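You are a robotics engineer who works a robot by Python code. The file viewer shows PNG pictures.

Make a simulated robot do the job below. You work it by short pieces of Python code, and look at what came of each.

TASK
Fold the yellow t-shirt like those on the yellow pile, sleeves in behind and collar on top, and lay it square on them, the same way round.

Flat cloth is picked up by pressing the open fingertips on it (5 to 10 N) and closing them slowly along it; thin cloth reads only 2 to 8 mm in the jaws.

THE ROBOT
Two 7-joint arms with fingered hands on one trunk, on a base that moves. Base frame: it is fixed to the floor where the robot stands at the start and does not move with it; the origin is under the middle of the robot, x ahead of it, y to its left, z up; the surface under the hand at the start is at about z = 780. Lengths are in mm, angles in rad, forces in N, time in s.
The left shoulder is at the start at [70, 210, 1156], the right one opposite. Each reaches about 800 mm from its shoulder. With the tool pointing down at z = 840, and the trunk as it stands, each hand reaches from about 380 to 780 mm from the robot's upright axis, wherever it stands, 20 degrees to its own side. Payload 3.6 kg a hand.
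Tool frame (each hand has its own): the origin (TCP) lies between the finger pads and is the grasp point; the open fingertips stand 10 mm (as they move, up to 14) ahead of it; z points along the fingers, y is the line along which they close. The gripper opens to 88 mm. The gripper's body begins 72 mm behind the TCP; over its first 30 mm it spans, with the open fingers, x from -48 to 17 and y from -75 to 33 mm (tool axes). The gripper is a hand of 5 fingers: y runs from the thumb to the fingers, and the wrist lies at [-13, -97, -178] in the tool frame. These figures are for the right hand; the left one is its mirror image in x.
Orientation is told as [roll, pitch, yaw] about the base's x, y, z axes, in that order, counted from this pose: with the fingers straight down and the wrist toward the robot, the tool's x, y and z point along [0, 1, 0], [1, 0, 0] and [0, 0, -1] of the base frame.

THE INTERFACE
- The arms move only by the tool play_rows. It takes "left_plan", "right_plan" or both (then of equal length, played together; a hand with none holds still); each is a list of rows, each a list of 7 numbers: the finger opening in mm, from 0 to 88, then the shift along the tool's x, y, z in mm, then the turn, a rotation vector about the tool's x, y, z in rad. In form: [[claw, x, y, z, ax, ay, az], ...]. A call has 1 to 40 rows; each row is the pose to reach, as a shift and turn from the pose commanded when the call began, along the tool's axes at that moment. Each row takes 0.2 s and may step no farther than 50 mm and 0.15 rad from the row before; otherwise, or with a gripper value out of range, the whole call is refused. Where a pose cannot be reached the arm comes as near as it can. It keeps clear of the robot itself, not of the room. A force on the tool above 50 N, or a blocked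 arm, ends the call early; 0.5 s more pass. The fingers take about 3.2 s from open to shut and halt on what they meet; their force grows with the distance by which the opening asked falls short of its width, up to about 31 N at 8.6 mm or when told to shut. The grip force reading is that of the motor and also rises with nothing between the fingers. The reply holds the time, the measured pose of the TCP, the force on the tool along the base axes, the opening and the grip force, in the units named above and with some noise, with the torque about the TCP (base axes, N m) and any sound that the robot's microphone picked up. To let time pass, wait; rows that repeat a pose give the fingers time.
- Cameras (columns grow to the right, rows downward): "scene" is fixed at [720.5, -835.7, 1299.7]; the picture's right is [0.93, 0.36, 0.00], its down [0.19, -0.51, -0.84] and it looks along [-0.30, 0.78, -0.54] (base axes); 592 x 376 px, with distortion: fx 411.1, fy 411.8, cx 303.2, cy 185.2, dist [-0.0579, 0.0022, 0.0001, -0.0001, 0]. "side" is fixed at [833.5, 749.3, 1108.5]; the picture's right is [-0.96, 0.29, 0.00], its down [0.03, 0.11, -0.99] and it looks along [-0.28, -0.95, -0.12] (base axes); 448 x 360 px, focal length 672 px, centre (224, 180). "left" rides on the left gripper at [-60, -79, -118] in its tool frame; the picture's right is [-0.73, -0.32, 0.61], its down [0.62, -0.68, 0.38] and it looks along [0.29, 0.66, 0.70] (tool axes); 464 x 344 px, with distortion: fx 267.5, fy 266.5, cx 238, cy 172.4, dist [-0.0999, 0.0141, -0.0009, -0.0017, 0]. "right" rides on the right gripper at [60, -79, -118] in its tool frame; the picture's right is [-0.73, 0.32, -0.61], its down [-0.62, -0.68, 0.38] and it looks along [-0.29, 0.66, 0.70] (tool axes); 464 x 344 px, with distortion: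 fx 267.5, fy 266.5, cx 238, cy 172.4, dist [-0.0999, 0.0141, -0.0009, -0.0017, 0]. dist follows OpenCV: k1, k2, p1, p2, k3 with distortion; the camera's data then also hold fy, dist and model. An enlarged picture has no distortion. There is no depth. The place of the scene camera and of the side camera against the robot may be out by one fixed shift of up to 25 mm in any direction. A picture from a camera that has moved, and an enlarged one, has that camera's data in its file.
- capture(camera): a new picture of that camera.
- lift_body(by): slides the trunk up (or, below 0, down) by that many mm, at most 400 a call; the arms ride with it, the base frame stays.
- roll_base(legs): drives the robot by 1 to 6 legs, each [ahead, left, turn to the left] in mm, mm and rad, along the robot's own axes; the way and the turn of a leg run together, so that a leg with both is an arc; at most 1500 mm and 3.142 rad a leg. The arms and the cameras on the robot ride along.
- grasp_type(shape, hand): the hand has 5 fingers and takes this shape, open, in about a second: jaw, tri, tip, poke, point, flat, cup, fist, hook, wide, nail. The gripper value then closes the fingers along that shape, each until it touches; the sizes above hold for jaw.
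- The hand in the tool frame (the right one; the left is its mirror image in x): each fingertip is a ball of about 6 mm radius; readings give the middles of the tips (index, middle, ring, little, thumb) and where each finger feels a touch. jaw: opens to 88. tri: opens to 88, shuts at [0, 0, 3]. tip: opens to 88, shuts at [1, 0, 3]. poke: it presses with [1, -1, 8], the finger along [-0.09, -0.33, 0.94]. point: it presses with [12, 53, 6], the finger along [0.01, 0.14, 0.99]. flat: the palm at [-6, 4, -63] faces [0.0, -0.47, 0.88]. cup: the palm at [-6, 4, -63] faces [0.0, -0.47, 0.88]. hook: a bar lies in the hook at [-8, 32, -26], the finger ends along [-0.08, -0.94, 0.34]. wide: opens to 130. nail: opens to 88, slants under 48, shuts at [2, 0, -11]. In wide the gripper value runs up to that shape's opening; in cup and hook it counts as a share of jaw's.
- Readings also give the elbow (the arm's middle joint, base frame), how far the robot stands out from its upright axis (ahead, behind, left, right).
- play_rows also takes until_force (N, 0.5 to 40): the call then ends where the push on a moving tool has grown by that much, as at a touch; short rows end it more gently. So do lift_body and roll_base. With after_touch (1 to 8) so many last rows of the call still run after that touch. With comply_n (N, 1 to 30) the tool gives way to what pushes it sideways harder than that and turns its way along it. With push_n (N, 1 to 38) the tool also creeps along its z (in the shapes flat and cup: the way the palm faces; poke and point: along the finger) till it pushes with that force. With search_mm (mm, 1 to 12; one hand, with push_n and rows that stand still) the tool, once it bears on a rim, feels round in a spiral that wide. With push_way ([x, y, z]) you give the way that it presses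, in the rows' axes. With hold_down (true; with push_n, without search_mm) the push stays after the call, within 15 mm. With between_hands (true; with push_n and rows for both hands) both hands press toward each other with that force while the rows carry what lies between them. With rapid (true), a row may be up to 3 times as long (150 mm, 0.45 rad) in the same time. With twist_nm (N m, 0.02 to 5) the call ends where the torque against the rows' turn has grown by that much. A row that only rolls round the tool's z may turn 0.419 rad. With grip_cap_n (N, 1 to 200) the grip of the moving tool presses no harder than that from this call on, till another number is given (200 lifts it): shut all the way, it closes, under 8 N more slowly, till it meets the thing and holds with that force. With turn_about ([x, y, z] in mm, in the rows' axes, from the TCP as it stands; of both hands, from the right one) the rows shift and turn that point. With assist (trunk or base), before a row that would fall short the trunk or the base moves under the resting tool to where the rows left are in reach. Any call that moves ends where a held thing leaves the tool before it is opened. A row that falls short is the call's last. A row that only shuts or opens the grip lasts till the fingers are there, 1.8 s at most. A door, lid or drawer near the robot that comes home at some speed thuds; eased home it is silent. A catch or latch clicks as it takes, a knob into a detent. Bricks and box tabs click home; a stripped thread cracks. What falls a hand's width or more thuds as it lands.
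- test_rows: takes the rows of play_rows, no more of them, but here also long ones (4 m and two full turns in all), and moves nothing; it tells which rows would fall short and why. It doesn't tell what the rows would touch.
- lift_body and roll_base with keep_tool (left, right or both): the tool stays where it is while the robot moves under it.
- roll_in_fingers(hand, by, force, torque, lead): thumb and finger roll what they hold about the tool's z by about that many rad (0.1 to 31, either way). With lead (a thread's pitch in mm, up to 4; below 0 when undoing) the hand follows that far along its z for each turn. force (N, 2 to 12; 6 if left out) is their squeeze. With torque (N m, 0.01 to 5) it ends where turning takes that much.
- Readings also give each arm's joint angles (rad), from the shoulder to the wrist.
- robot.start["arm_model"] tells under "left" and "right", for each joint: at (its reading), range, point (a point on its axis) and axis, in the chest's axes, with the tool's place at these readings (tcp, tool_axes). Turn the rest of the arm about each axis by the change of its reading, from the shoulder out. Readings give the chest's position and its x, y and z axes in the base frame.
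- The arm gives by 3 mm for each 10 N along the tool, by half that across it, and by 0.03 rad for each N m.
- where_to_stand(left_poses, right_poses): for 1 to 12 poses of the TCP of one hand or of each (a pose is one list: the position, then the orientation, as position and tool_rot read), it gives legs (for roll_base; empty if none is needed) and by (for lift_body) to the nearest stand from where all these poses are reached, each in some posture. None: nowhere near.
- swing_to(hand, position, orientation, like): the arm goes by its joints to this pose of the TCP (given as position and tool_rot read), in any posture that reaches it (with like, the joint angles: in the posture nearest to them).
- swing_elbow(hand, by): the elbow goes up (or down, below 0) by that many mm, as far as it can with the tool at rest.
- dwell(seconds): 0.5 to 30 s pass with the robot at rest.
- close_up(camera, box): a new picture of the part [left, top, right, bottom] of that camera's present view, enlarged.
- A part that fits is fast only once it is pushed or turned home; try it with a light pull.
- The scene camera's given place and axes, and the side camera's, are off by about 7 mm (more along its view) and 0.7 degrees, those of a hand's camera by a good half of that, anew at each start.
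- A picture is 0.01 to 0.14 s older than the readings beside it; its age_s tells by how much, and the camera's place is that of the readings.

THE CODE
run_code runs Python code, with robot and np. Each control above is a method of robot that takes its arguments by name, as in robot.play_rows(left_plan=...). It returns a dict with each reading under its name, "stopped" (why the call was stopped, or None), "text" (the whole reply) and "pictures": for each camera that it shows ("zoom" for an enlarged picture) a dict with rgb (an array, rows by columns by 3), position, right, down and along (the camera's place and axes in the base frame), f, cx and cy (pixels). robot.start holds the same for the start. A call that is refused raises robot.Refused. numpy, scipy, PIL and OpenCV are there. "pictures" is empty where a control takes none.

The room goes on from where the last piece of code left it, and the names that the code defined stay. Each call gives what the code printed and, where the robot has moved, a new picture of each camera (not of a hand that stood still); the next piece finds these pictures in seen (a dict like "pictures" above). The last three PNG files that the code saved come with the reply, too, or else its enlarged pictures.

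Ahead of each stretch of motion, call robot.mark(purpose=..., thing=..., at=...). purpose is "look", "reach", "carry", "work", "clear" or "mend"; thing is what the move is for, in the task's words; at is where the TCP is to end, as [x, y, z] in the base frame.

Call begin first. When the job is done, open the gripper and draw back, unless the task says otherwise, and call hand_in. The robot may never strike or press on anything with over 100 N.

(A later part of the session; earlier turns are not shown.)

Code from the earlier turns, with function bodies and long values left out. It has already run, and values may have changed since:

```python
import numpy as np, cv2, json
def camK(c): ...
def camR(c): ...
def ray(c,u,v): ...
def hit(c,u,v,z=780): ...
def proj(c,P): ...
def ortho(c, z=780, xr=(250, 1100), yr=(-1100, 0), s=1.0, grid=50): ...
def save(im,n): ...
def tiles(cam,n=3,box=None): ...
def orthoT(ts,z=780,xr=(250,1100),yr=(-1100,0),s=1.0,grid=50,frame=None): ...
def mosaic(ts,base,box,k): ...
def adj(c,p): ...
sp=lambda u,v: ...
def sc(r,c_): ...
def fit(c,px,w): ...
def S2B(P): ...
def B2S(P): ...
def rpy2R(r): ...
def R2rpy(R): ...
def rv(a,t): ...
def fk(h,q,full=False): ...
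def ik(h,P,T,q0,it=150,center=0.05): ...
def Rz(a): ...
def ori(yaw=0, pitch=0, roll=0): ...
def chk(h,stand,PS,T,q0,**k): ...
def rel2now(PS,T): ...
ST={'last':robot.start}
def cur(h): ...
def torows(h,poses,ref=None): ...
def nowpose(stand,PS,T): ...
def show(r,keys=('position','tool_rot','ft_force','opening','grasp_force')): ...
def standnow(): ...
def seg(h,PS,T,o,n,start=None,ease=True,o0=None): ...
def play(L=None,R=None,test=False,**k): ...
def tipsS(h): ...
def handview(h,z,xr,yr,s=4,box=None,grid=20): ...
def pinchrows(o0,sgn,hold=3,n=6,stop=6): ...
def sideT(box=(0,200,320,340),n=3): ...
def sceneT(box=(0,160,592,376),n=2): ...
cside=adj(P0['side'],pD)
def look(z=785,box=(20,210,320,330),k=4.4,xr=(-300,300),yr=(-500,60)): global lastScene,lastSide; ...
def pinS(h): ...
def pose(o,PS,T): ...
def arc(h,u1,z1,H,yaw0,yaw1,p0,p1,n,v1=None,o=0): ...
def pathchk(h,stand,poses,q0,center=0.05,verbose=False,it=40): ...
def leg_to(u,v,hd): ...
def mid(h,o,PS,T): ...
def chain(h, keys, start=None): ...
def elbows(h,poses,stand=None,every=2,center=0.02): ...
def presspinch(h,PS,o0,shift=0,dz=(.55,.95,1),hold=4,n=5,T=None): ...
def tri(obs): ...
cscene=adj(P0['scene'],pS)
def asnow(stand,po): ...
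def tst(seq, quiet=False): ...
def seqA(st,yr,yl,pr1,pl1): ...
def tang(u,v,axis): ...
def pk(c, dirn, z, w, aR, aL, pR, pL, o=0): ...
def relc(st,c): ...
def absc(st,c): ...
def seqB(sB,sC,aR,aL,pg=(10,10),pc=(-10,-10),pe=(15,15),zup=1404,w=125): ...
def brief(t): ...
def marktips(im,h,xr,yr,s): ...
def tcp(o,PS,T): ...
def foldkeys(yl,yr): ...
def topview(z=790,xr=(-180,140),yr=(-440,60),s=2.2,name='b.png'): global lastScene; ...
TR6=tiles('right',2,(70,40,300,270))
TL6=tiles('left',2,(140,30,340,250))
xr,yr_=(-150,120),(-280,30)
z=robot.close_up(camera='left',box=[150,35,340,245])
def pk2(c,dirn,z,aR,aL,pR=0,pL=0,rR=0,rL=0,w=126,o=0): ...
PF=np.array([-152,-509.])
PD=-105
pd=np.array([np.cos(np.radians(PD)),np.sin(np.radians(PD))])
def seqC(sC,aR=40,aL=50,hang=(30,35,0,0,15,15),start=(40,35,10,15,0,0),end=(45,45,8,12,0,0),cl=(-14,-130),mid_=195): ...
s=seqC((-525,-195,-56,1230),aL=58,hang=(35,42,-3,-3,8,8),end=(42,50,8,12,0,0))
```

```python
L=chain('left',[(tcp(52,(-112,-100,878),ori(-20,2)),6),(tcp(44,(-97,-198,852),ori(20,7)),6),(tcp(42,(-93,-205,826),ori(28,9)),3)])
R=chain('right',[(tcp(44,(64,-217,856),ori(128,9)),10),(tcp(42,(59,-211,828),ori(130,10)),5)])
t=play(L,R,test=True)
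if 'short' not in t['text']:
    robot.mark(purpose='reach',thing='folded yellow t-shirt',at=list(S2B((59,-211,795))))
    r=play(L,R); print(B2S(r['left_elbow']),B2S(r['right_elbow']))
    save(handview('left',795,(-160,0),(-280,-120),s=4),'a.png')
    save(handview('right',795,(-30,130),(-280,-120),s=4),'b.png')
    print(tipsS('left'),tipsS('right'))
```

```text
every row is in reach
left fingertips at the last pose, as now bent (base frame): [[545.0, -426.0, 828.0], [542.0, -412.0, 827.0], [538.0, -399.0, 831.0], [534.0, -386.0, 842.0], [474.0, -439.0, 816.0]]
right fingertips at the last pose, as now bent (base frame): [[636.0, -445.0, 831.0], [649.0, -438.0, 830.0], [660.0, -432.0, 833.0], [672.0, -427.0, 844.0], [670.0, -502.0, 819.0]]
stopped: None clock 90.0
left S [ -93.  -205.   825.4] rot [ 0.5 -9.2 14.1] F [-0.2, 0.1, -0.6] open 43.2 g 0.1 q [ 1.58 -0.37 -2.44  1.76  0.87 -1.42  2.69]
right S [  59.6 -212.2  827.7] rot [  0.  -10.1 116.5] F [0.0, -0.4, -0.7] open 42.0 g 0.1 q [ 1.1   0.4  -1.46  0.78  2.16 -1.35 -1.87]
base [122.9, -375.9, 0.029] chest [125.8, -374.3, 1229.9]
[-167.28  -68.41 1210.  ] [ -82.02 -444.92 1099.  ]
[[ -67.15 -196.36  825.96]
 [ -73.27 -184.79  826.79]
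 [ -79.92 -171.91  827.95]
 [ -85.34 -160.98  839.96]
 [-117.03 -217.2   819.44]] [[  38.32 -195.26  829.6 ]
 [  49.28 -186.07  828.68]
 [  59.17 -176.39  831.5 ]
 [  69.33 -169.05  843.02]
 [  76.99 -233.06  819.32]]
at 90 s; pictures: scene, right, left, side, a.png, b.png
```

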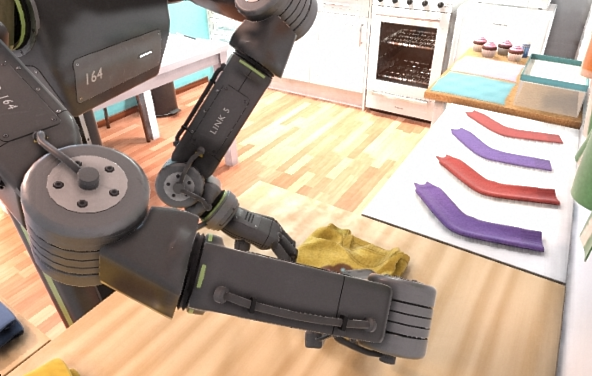

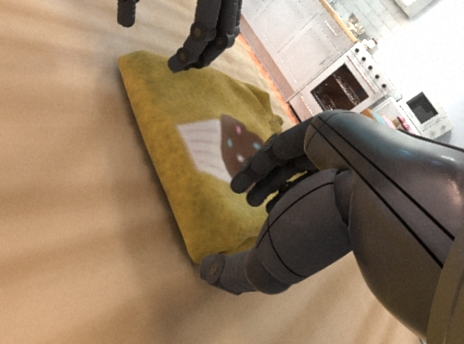

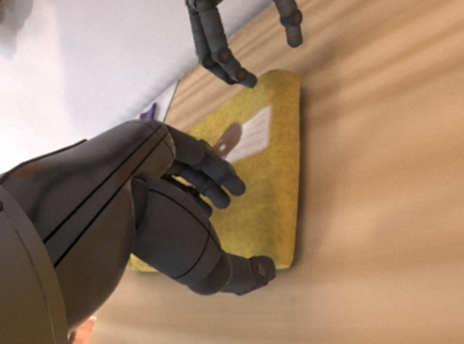

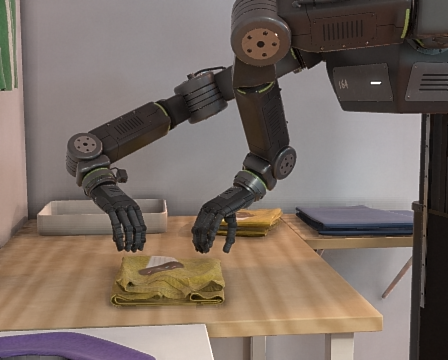

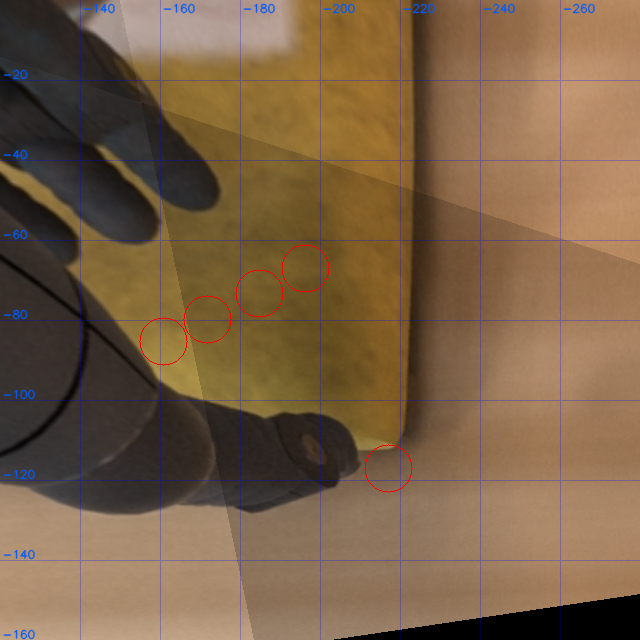

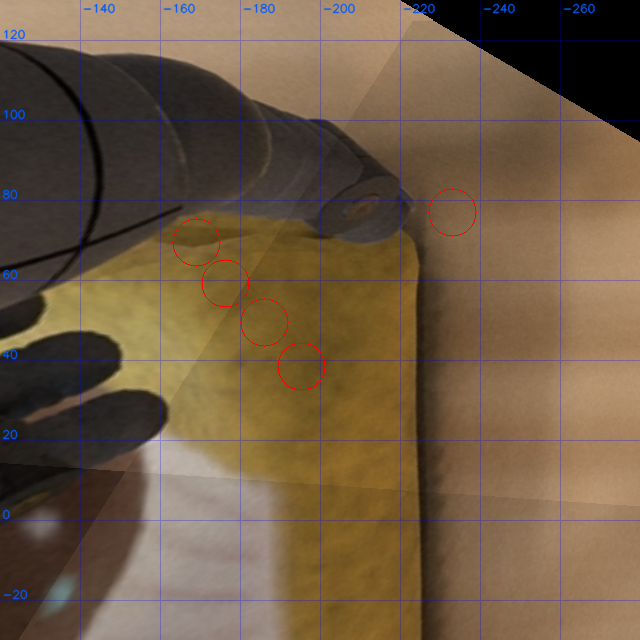

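```python
def cornerpinch(h,PS,yaw,pitch,o0=42,shift=10,n=7):
    T=ori(yaw,pitch); d=np.array([np.cos(np.radians(yaw)),np.sin(np.radians(yaw)),0]); p0=B2S(cur(h)[0]); PS=np.array(PS,float)
    ps=[tcp(o0,np.r_[p0[:2]+(PS[:2]-p0[:2])*min(1,k*2),p0[2]+(PS[2]-p0[2])*k],T) for k in(.3,.6,.85,1,1,1,1,1)]
    ps+=[tcp(o0*(1-i/n),PS+d*shift*i/n,T) for i in range(1,n+1)]
    return ps+[ps[-1]]
L=cornerpinch('left',(-96,-205.5,796),28,9); R=cornerpinch('right',(55,-211,798),130,10)
t=play(L,R,test=True)
if 'short' not in t['text']:
    robot.mark(purpose='work',thing='folded yellow t-shirt',at=list(R[-1][1]))
    r=play(L,R,push_n=5)
    print(r['left_fingertips'],r['right_fingertips'],pinS('left'),pinS('right'))
    z=robot.close_up(camera='side',box=[90,215,250,320]); z=robot.close_up(camera='left',box=[140,40,350,300]); z=robot.close_up(camera='right',box=[90,30,320,300])
```

```text
every row is in reach
left fingertips at the last pose, as now bent (base frame): [[543.0, -425.0, 797.0], [540.0, -412.0, 797.0], [536.0, -398.0, 799.0], [533.0, -386.0, 810.0], [489.0, -434.0, 789.0]]
right fingertips at the last pose, as now bent (base frame): [[630.0, -439.0, 800.0], [642.0, -433.0, 799.0], [654.0, -426.0, 802.0], [667.0, -421.0, 814.0], [658.0, -485.0, 791.0]]
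stopped: None clock 93.9
left S [ -86.2 -201.9  794.8] rot [-0.1 -9.2 14.4] F [0.3, -1.9, 8.0] open 4.1 g 31.2 q [ 1.48 -0.36 -2.49  1.66  0.81 -1.38  2.68]
right S [  46.9 -201.4  793.2] rot [ -0.1 -10.2 116.6] F [0.4, -0.7, 5.7] open 12.5 g 31.0 q [ 1.03  0.32 -1.44  0.67  2.13 -1.33 -1.93]
base [122.9, -376.0, 0.029] chest [124.2, -374.6, 1230.0]
[[-4.1, -0.4, -0.2], [12.8, 11.6, 4.9], [24.2, 5.6, 1.3], [36.2, 4.4, -9.9], [2.1, 9.1, -4.8]] [[5.9, 14.7, 2.9], [-9.8, 12.9, 3.3], [-23.1, 11.0, 1.2], [-36.4, 8.5, -11.1], [2.8, 0.0, -3.2]] [ -81.54 -199.47  793.63] [  43.45 -197.4   792.12]
at 94 s; pictures: scene, right, left, side, 438_zoom.png, 439_zoom.png, 440_zoom.png
```

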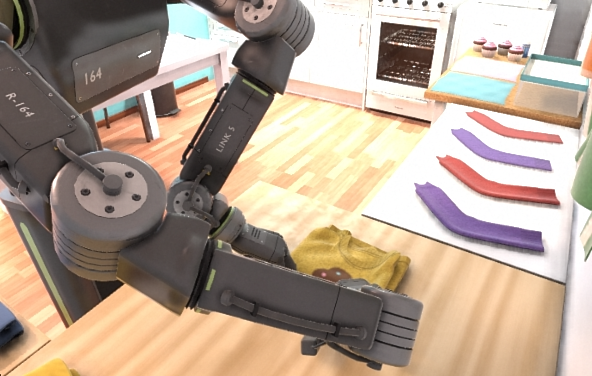

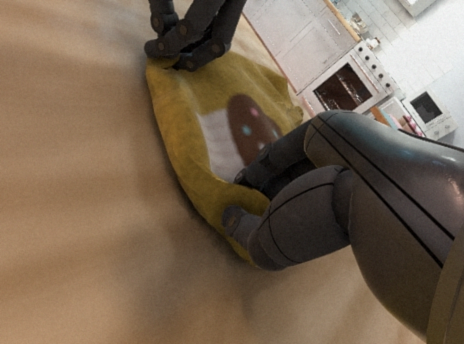

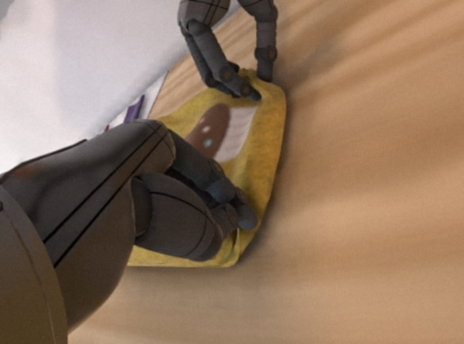

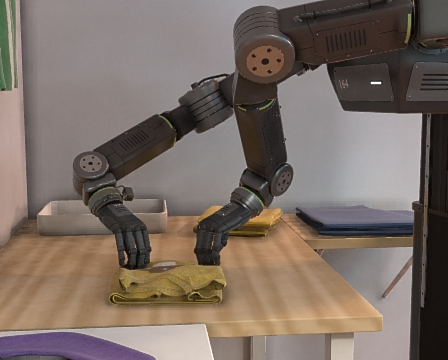

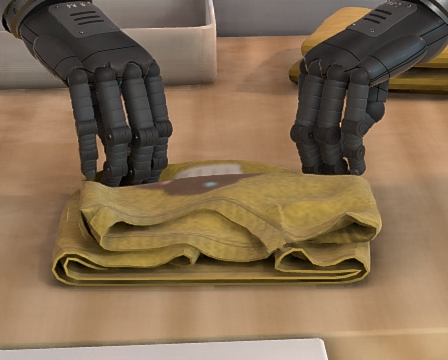

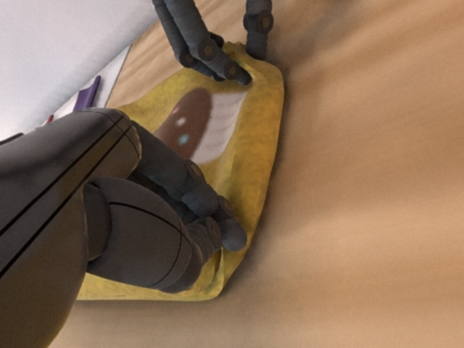

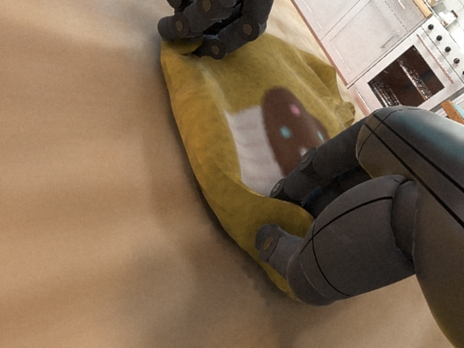

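```python
im=handview('left',790,(-160,0),(-260,-100),s=4,box=(100,120,320,320)); save(im,'a.png')
print(tipsS('left'))
z=robot.close_up(camera='right',box=[120,0,260,104]); save(cv2.resize(z['pictures']['zoom']['rgb'],None,fx=2,fy=2,interpolation=cv2.INTER_CUBIC),'b.png')
for yaw,p in[(28,10),(20,13),(14,15),(10,17)]:
    print(yaw,p,brief(robot.test_rows(left_plan=torows('left',[tcp(46,(-95,-195,815),ori(yaw,p)),tcp(46,(-95,-195,793),ori(yaw,p)),tcp(46,(-82,-190,792),ori(yaw,p))]))['text']))
```

```text
[[ -84.63 -205.76  794.94]
 [ -81.38 -184.9   791.8 ]
 [ -92.48 -177.88  794.37]
 [-100.76 -168.67  805.21]
 [ -79.92 -196.22  800.99]]
28 10 every row is in reach
left fingertips at the last pose, as n
20 13 every row is in reach
left fingertips at the last pose, as n
14 15 left[2] joint 3, 6 at its end (1 12.0mm 0.017
10 17 left[1, 2] joint 3, 6 at its end (1 6.0mm 0.087
at 94 s; pictures: scene, side, a.png, b.png
```

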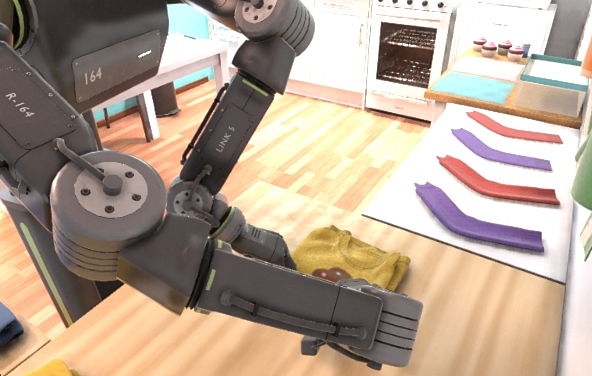

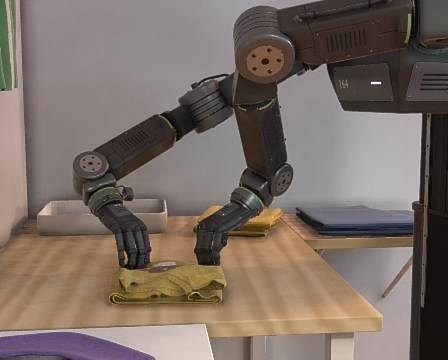

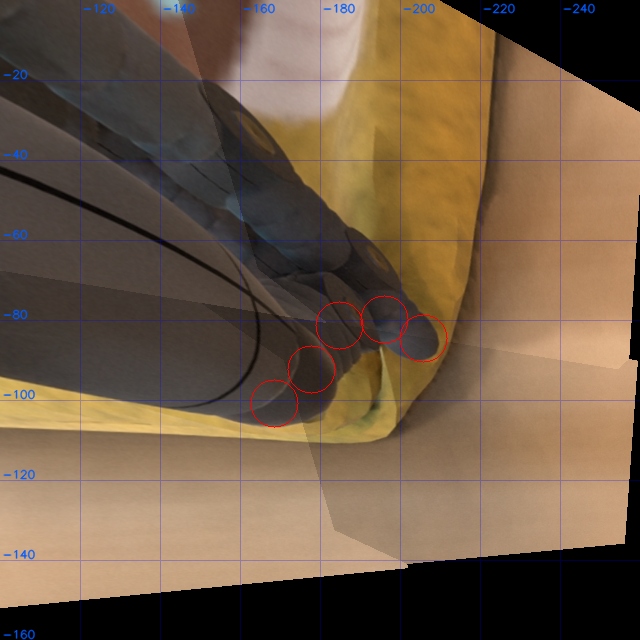

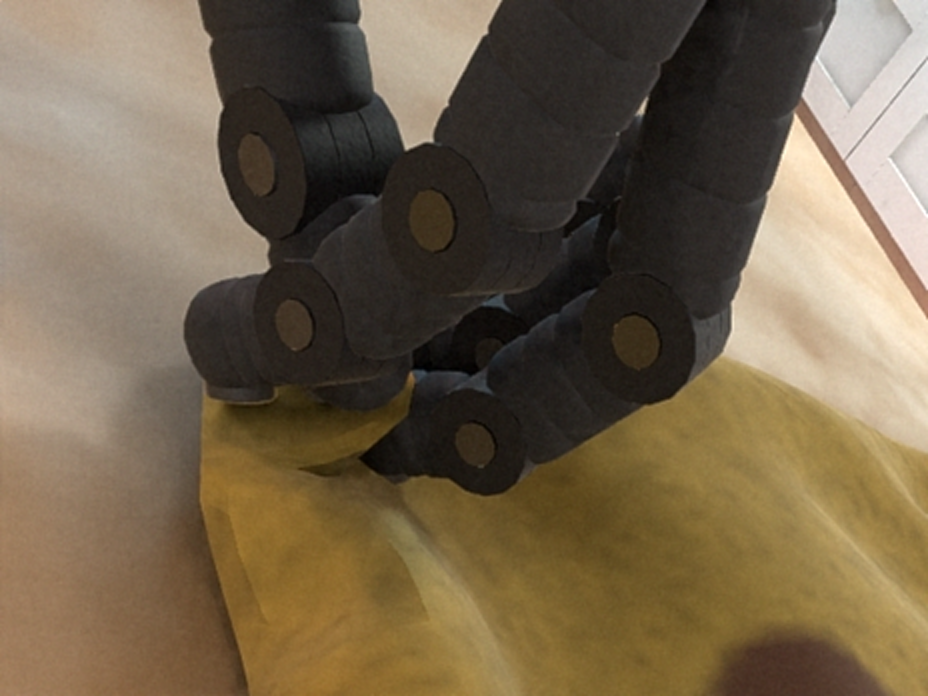

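```python
L=chain('left',[(tcp(22,(-91,-204,798),ori(28,10)),3),(tcp(48,(-98,-205,804),ori(26,11)),4)])
robot.mark(purpose='mend',thing='near corner of the folded yellow t-shirt',at=list(L[-1][1]))
r=play(L)
im=handview('left',790,(-160,0),(-260,-100),s=4,box=(100,120,340,330)); save(im,'a.png')
print(tipsS('left'))
z=robot.close_up(camera='right',box=[100,0,260,120]); save(cv2.resize(z['pictures']['zoom']['rgb'],None,fx=2,fy=2,interpolation=cv2.INTER_CUBIC),'b.png')
z=robot.close_up(camera='left',box=[150,140,340,320]); save(cv2.resize(z['pictures']['zoom']['rgb'],None,fx=2,fy=2,interpolation=cv2.INTER_CUBIC),'c.png')
```

```text
stopped: None clock 96.4
left S [ -98.7 -204.2  801.7] rot [ -0.2 -10.8  12.8] F [0.4, 0.2, -0.6] open 48.5 g 0.0 q [ 1.51 -0.39 -2.51  1.72  0.8  -1.42  2.74]
right S [  46.5 -201.3  793.6] rot [ -0.1 -10.2 116.7] F [-0.4, -1.4, 5.9] open 9.6 g 31.0 q [ 1.03  0.33 -1.44  0.68  2.13 -1.33 -1.93]
base [122.9, -375.9, 0.029] chest [124.7, -374.1, 1230.1]
[[ -69.94 -194.9   804.04]
 [ -75.66 -182.67  803.96]
 [ -82.85 -171.04  807.95]
 [ -87.76 -158.38  817.51]
 [-125.73 -217.04  792.64]]
at 96 s; pictures: scene, left, side, a.png, b.png, c.png
```

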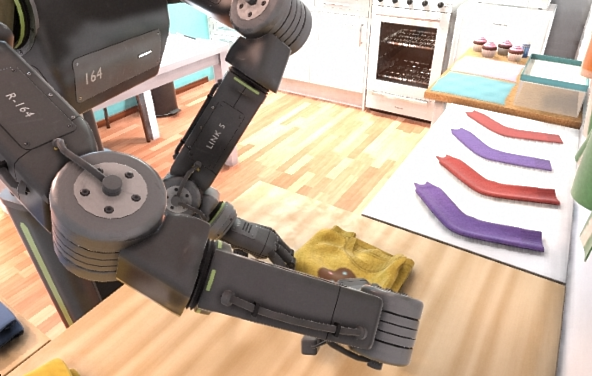

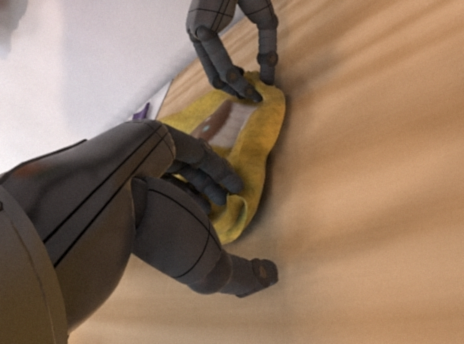

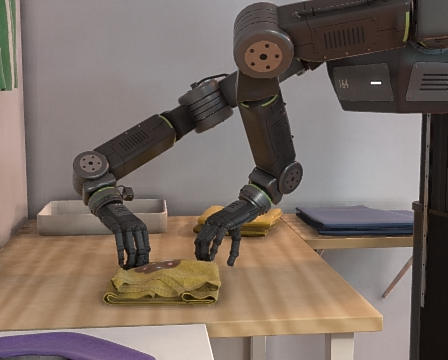

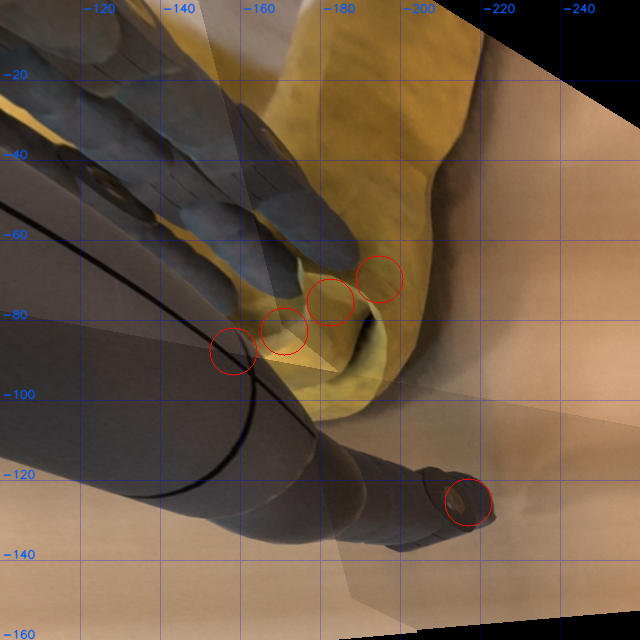

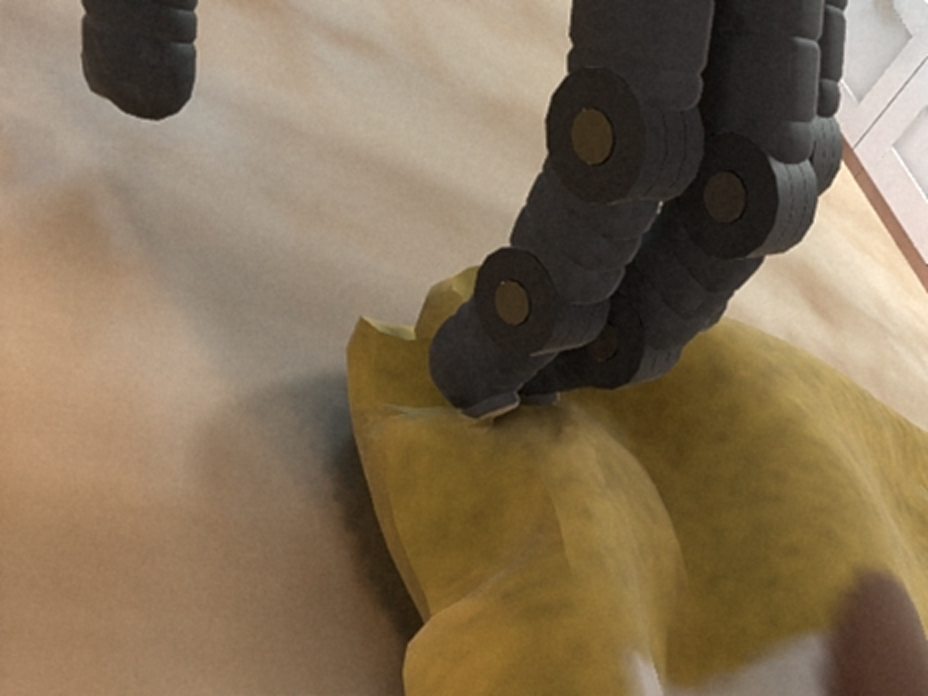

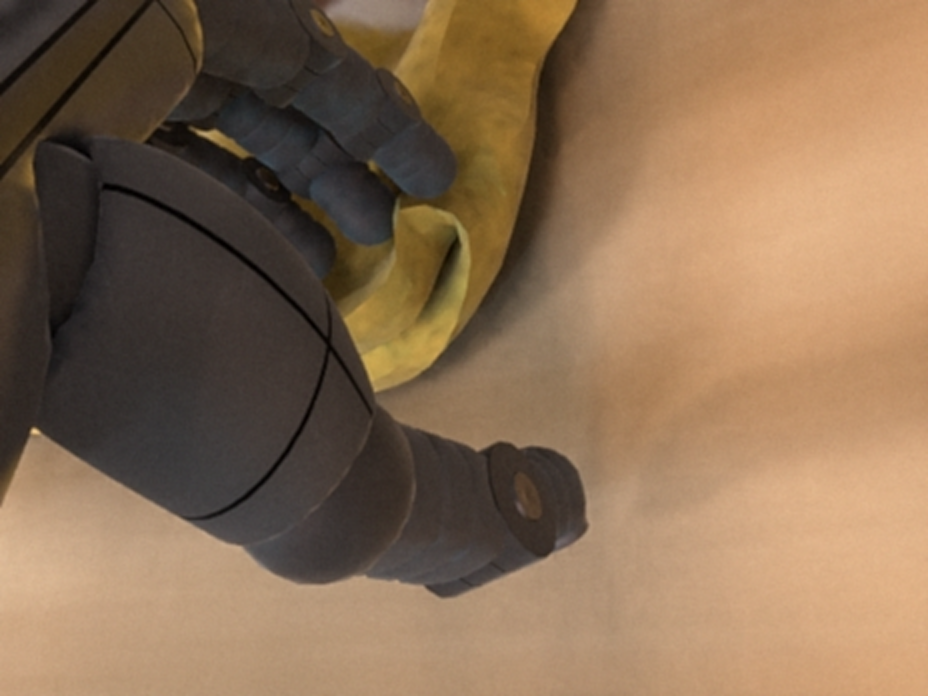

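```python
yaw,p=27,10.5; T=ori(yaw,p); d=np.array([np.cos(np.radians(yaw)),np.sin(np.radians(yaw)),0]); G=np.array([-82,-186,797.])
L=chain('left',[(tcp(50,(-97,-201,818),T),2),(tcp(58,(-84,-188,822),T),2),(tcp(58,G+[0,0,2],T),3)])
t=play(L,test=True)
robot.mark(purpose='mend',thing='near corner of the folded yellow t-shirt',at=list(S2B(G)))
r=play(L)
print(tipsS('left'))
im=handview('left',790,(-160,0),(-260,-100),s=4,box=(100,120,340,330)); save(im,'a.png')
z=robot.close_up(camera='right',box=[100,0,260,120]); save(cv2.resize(z['pictures']['zoom']['rgb'],None,fx=2,fy=2,interpolation=cv2.INTER_CUBIC),'b.png')
```

```text
every row is in reach
left fingertips at the last pose, as now bent (base frame): [[555.0, -412.0, 801.0], [552.0, -398.0, 801.0], [548.0, -385.0, 804.0], [545.0, -372.0, 814.0], [496.0, -421.0, 790.0]]
stopped: None clock 98.4
left S [ -81.3 -185.5  798.9] rot [ -0.2 -10.3  13.3] F [0.0, 0.4, -0.4] open 58.1 g 0.1 q [ 1.48 -0.29 -2.48  1.71  0.73 -1.41  2.66]
right S [  46.5 -201.3  793.6] rot [ -0.1 -10.2 116.7] F [-0.1, -1.0, 6.3] open 9.6 g 31.0 q [ 1.03  0.33 -1.44  0.67  2.13 -1.33 -1.93]
base [122.9, -375.9, 0.029] chest [124.7, -374.0, 1230.4]
[[ -48.02 -174.23  802.6 ]
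 [ -54.64 -161.55  802.33]
 [ -61.12 -148.57  805.66]
 [ -69.55 -139.7   814.85]
 [-113.02 -201.54  789.69]]
at 98 s; pictures: scene, left, side, a.png, b.png
```

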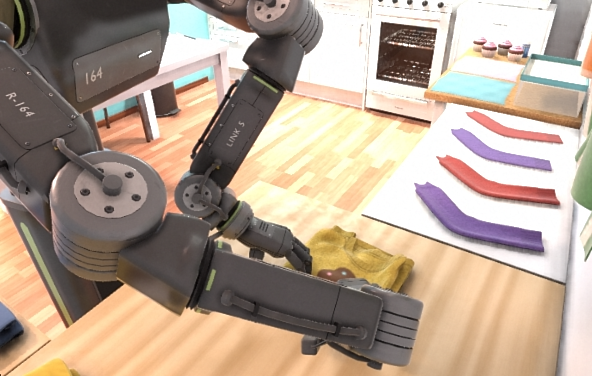

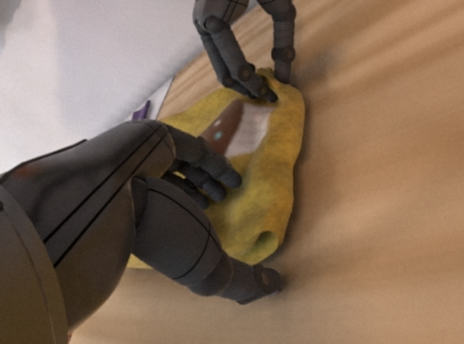

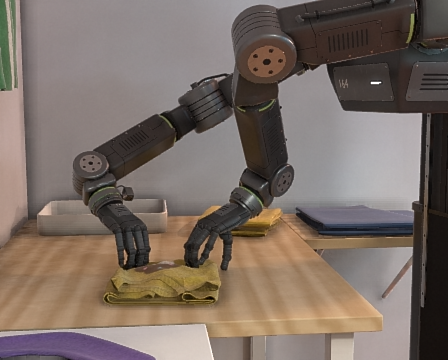

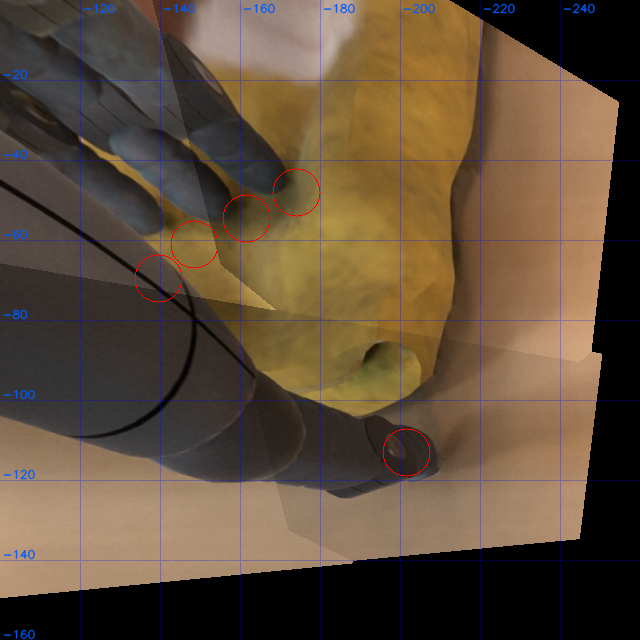

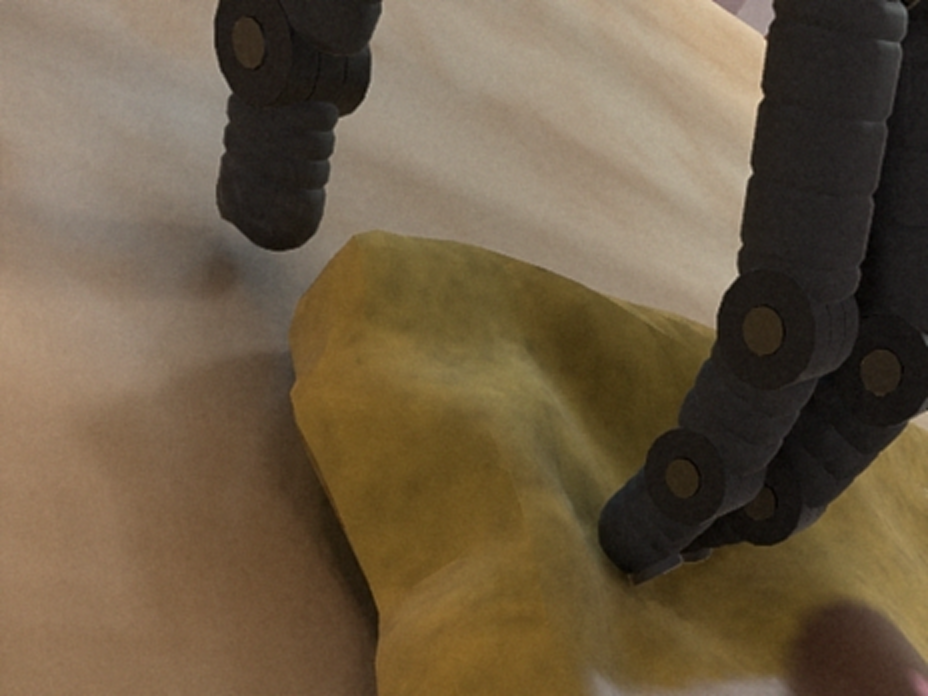

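```python
G=np.array([-81.3,-185.5,795.5])
L=[tcp(58,G,T)]*4+[tcp(58*(1-i/9),G+d*6*i/9+[0,0,-3*min(1,i/6)],T) for i in range(1,10)]; L.append(L[-1])
r=play(L,push_n=6)
print(r['left_fingertips'],r['right_fingertips'],pinS('left'),pinS('right'))
z=robot.close_up(camera='side',box=[90,215,250,320]); z=robot.close_up(camera='left',box=[140,40,350,300]); z=robot.close_up(camera='right',box=[90,10,320,300])
```

```text
stopped: None clock 103.7
left S [ -75.1 -182.4  794.2] rot [  0.2 -10.9  13.2] F [2.2, 0.5, 7.1] open 10.8 g 30.9 q [ 1.46 -0.29 -2.49  1.68  0.72 -1.41  2.64]
right S [  46.2 -201.2  793.7] rot [ -0.1 -10.2 116.7] F [-0.9, -0.8, 5.8] open 9.6 g 30.9 q [ 1.03  0.33 -1.44  0.67  2.13 -1.33 -1.93]
base [122.9, -375.9, 0.029] chest [124.3, -373.8, 1230.4]
[[-4.4, 12.8, 2.8], [8.5, 12.8, 1.5], [23.2, 9.0, 0.6], [36.2, 8.5, -9.6], [-0.3, -2.3, -0.8]] [[3.5, 14.4, 4.4], [-9.9, 11.5, 2.3], [-22.7, 7.9, 0.5], [-36.0, 8.0, -11.3], [3.2, 0.3, -2.1]] [ -70.37 -179.98  793.18] [  42.77 -197.16  792.62]
at 104 s; pictures: scene, left, side, 469_zoom.png, 470_zoom.png, 471_zoom.png
```

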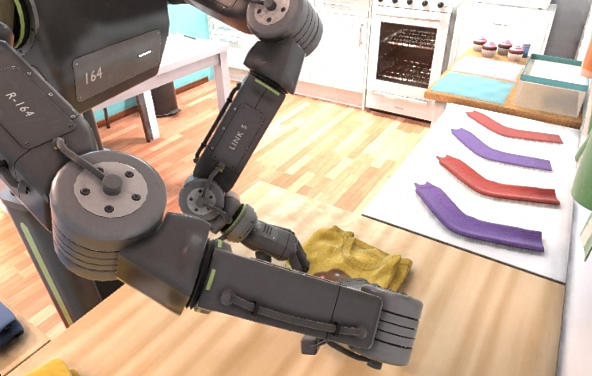

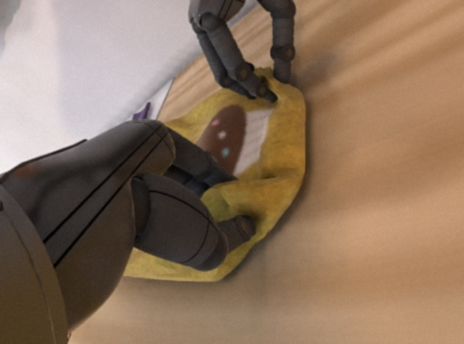

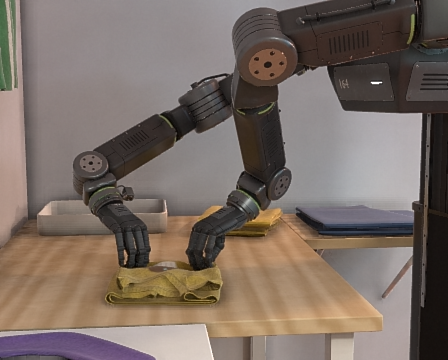

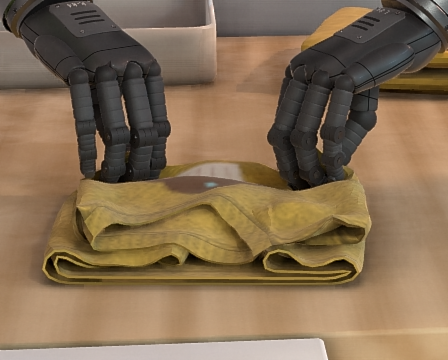

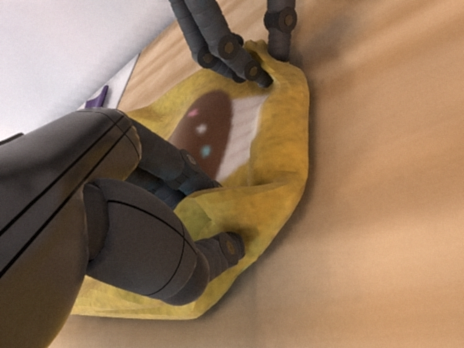

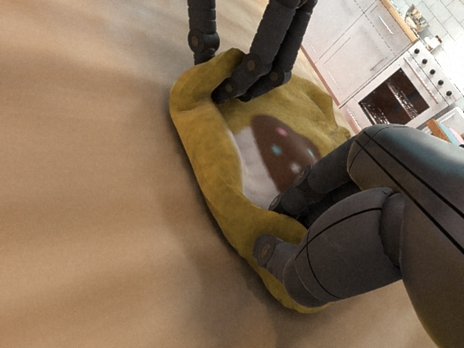

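```python
def pk3(c,dirn,z,aR,aL,pR=0,pL=0,rR=0,rL=0,w=118,o=0,dz=0,dl=0):
    # dz: left pinch lower by this; dl: left pinch further toward the collar by this
    f=np.array([np.cos(np.radians(dirn)),np.sin(np.radians(dirn))]); rr=np.array([f[1],-f[0]]); c=np.array(c,float)
    return pose(o,(*(c-rr*w/2+f*dl/2),z-dz/2),ori(dirn-aL,pL,-rL)),pose(o,(*(c+rr*w/2-f*dl/2),z+dz/2),ori(dirn+aR,pR,rR))
def chain2(keys): return chain('left',[(k[0],n) for k,n in keys]),chain('right',[(k[1],n) for k,n in keys])
keys=[(pk3((-14,-186),90,815,40,62,9,9,w=114,dz=2,dl=15),2),(pk3((-14,-165),90,880,38,57,5,5,3,3,w=116,dz=8,dl=8),4),(pk3((-14,-135),90,965,36,50,0,0,6,6,w=118,dz=12,dl=2),4),(pk3((-14,-120),90,1040,35,45,-3,-3,8,8,w=118,dz=13),4)]
L,R=chain2(keys)
t=play(L,R,test=True)
if 'short' not in t['text']:
    robot.mark(purpose='carry',thing='folded yellow t-shirt',at=list(R[-1][1]))
    r=play(L,R)
    z=robot.close_up(camera='side',box=[40,100,300,310]); z=robot.close_up(camera='scene',box=[220,100,500,330])
```

```text
every row is in reach
left fingertips at the last pose, as now bent (base frame): [[558.0, -351.0, 1030.0], [551.0, -340.0, 1029.0], [540.0, -330.0, 1029.0], [533.0, -318.0, 1037.0], [543.0, -356.0, 1034.0]]
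right fingertips at the last pose, as now bent (base frame): [[656.0, -372.0, 1042.0], [671.0, -370.0, 1041.0], [684.0, -369.0, 1043.0], [698.0, -363.0, 1052.0], [663.0, -385.0, 1049.0]]
stopped: None clock 107.3
left S [ -75.7 -122.3 1032.9] rot [-7.8  3.4 31.3] F [1.3, -0.3, 0.0] open 6.7 g 31.1 q [ 2.12  0.18 -2.11  2.16  1.31 -1.31  2.55]
right S [  48.5 -122.5 1046.9] rot [  8.4   3.  111.3] F [-1.9, 0.1, -0.4] open 6.0 g 31.3 q [ 1.66  0.29 -1.76  1.05  2.33 -1.38 -1.21]
base [122.9, -375.9, 0.029] chest [126.1, -373.3, 1230.0]
at 108 s; pictures: scene, right, left, side, 475_zoom.png, 476_zoom.png
```

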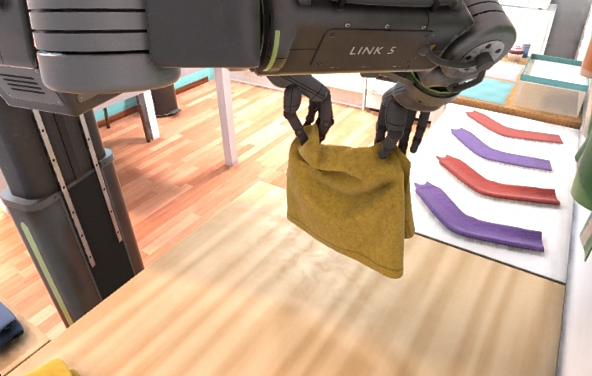

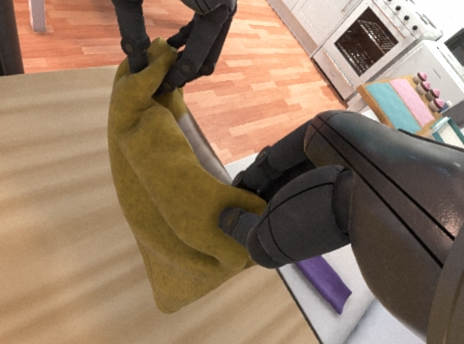

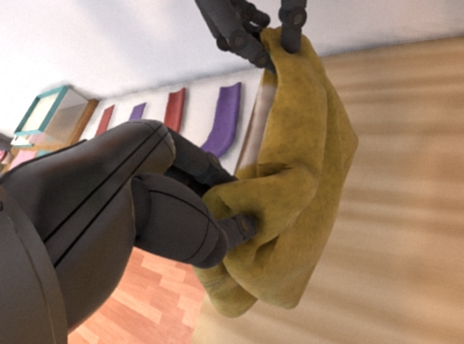

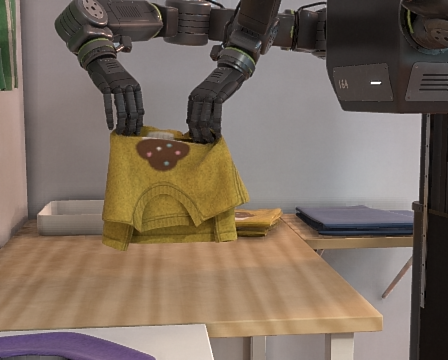

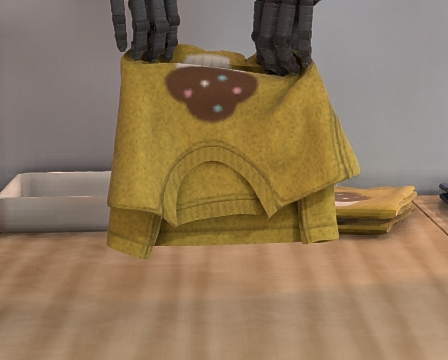

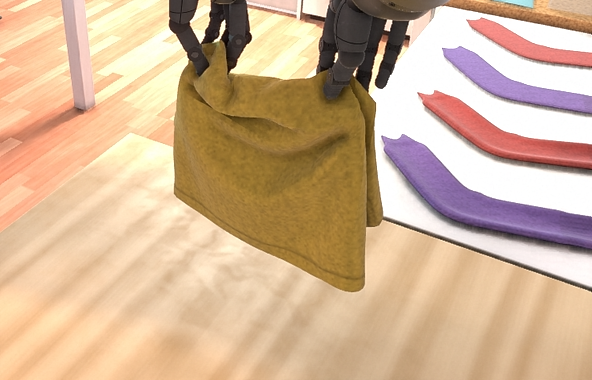

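```python
T7=sideT((85,105,265,265),2); save(mosaic(T7,cside,(85,105,265,265),5.5),'a.png')
z=robot.close_up(camera='left',box=[170,10,380,335]); save(cv2.resize(z['pictures']['zoom']['rgb'],None,fx=2,fy=2,interpolation=cv2.INTER_CUBIC),'b.png')
z=robot.close_up(camera='scene',box=[270,115,440,290]); save(cv2.resize(z['pictures']['zoom']['rgb'],None,fx=2,fy=2,interpolation=cv2.INTER_CUBIC),'c.png')
print('hem far',B2S(tri([(cside,103,243),(cscene,402,275),(seen['left'],358,138)])))
print('hem near',B2S(tri([(cside,237,238),(cscene,287,217),(seen['left'],294,308)])))
print('shoulder far',B2S(tri([(cside,103,220),(cscene,413,236)])))
print('shoulder near',B2S(tri([(cside,249,202),(seen['left'],228,317)])))
```

```text
hem far [  92.37 -129.66  855.18]
hem near [-128.47 -112.11  863.27]
shoulder far [ 86.37 -81.25 901.67]
shoulder near [-147.66  -76.25  930.22]
at 108 s; pictures: a.png, b.png, c.png
```

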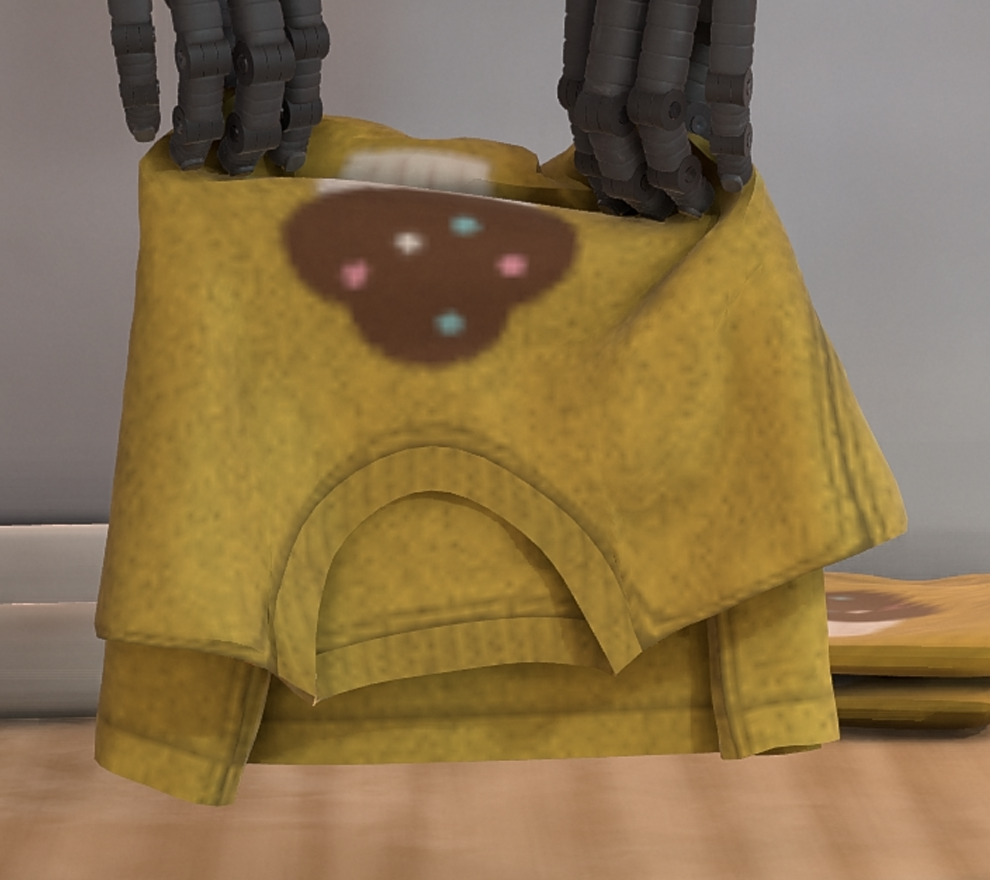

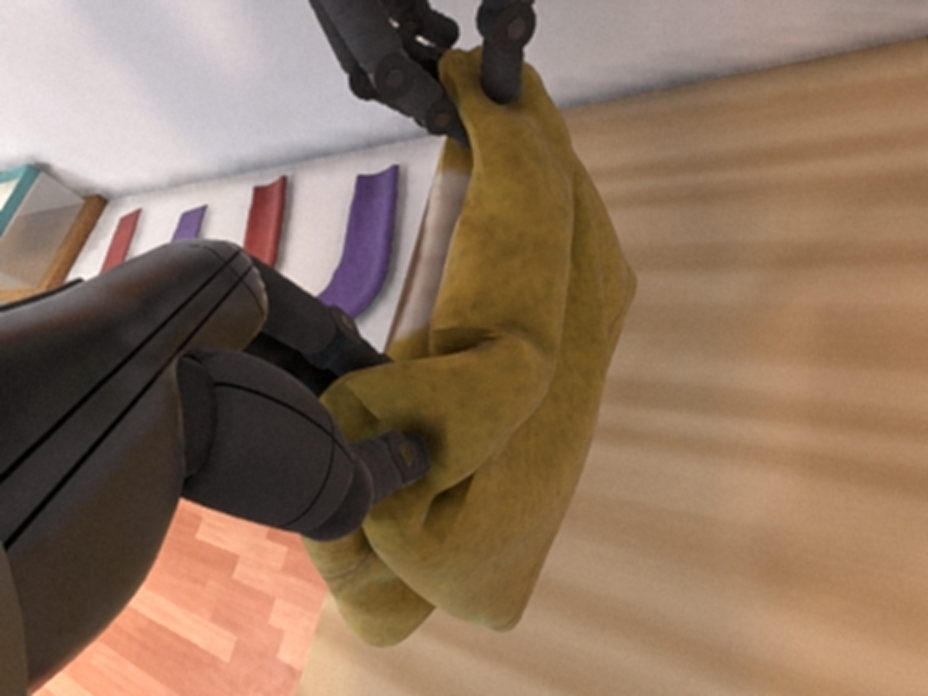

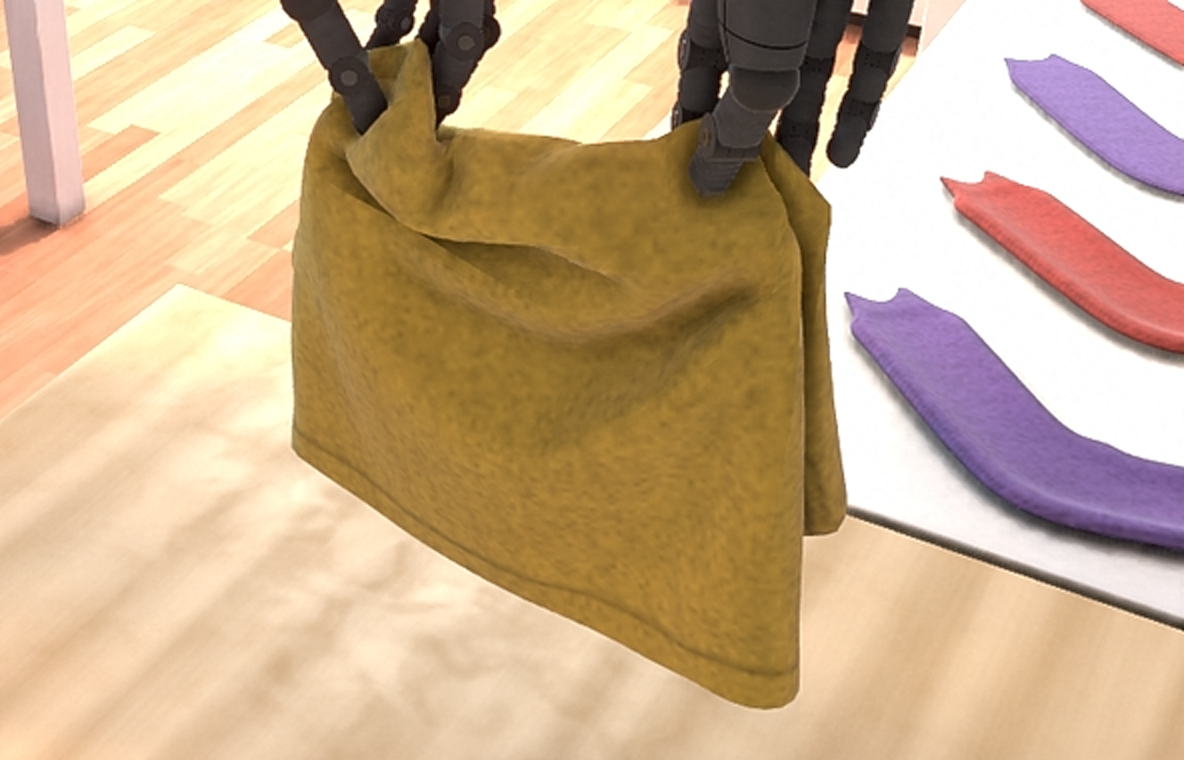

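```python
print(pinS('left'),pinS('right'))
def seqLay(sC,hem,D,aR1=55,aL1=40,pR=0,pL=8):
    sB=standnow(); s=[]; f=np.array([np.cos(np.radians(D)),np.sin(np.radians(D))]); hem=np.array(hem,float)
    cl=(-14,-120); c1=hem+f*10; a=relc(sB,cl); b=relc(sC,c1); d0=90-sB[2]; d1=D-sC[2]
    for k in (.17,.33,.5,.67,.83,1):
        s.append((sC,*pk3(absc(sC,a+(b-a)*k),sC[2]+d0+(d1-d0)*k,1040,35+8*k,45-8*k,-3,-3,8,8,dz=13)))
    s.append((sC,*pk3(c1,D,965,45,38,-3,-3,6,6,dz=13)))
    s.append((sC,*pk3(hem-f*110,D,875,(45+aR1)/2,aL1,pR/2,pL/2,3,3,dz=6,dl=6)))
    s.append((sC,*pk3(hem-f*190,D,803,aR1,aL1,pR,pL,dl=13)))
    s.append((sC,*pk3(hem-f*225,D,830,aR1,aL1,pR,pL,w=170)))
    return s
for hem,D in [((-135,-447),-105),((-115,-442),-95)]:
    for sC in [(-525,-195,-35,1230),(-525,-195,-48,1230),(-560,-120,-35,1230),(-560,-120,-48,1230),(-585,-40,-45,1230),(-480,-243,-25,1230),(-480,-243,-40,1230)]:
        print(hem,D,sC,brief(tst(seqLay(sC,hem,D),True)))
```

```text
[ -72.03 -119.06 1030.63] [  45.44 -118.68 1044.66]
(-135, -447) -105 (-525, -195, -35, 1230) right[9, 10] joint 2, 6 at its end (1 64.0mm 0.052
(-135, -447) -105 (-525, -195, -48, 1230) right[8, 9, 10] joint 2, 6 at its end (1 19.0mm 0.017
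(-135, -447) -105 (-560, -120, -35, 1230) left[6, 7] joint 5, 6 at its end (1 7.0mm 0.07
(-135, -447) -105 (-560, -120, -48, 1230) right[9, 10] the arm would meet the r 42.0mm 0.035
(-135, -447) -105 (-585, -40, -45, 1230) left[6, 7, 8, 9, 10] joint 6 at its end (1 is 26.0mm 0.227
(-135, -447) -105 (-480, -243, -25, 1230) right[5, 6, 9, 10] joint 4 at its end (1 is 18.0mm 0.209
(-135, -447) -105 (-480, -243, -40, 1230) right[8, 9, 10] joint 2, 6 at its end (1 48.0mm 0.035
(-115, -442) -95 (-525, -195, -35, 1230) right[9, 10] joint 2, 6 at its end (1 26.0mm 0.017
(-115, -442) -95 (-525, -195, -48, 1230) right[9, 10] joint 2, 6 at its end (1 88.0mm 0.087
(-115, -442) -95 (-560, -120, -35, 1230) every row is in reach
(-115, -442) -95 (-560, -120, -48, 1230) right[10] the arm would meet the r 38.0mm 0.0
(-115, -442) -95 (-585, -40, -45, 1230) left[6, 7, 8] joint 6 at its end (1 is 19.0mm 0.157
(-115, -442) -95 (-480, -243, -25, 1230) right[9, 10] joint 2, 6 at its end (1 76.0mm 0.07
(-115, -442) -95 (-480, -243, -40, 1230) right[8, 9, 10] joint 2, 6 at its end (1 19.0mm 0.017
at 108 s; pictures: scene, side
```

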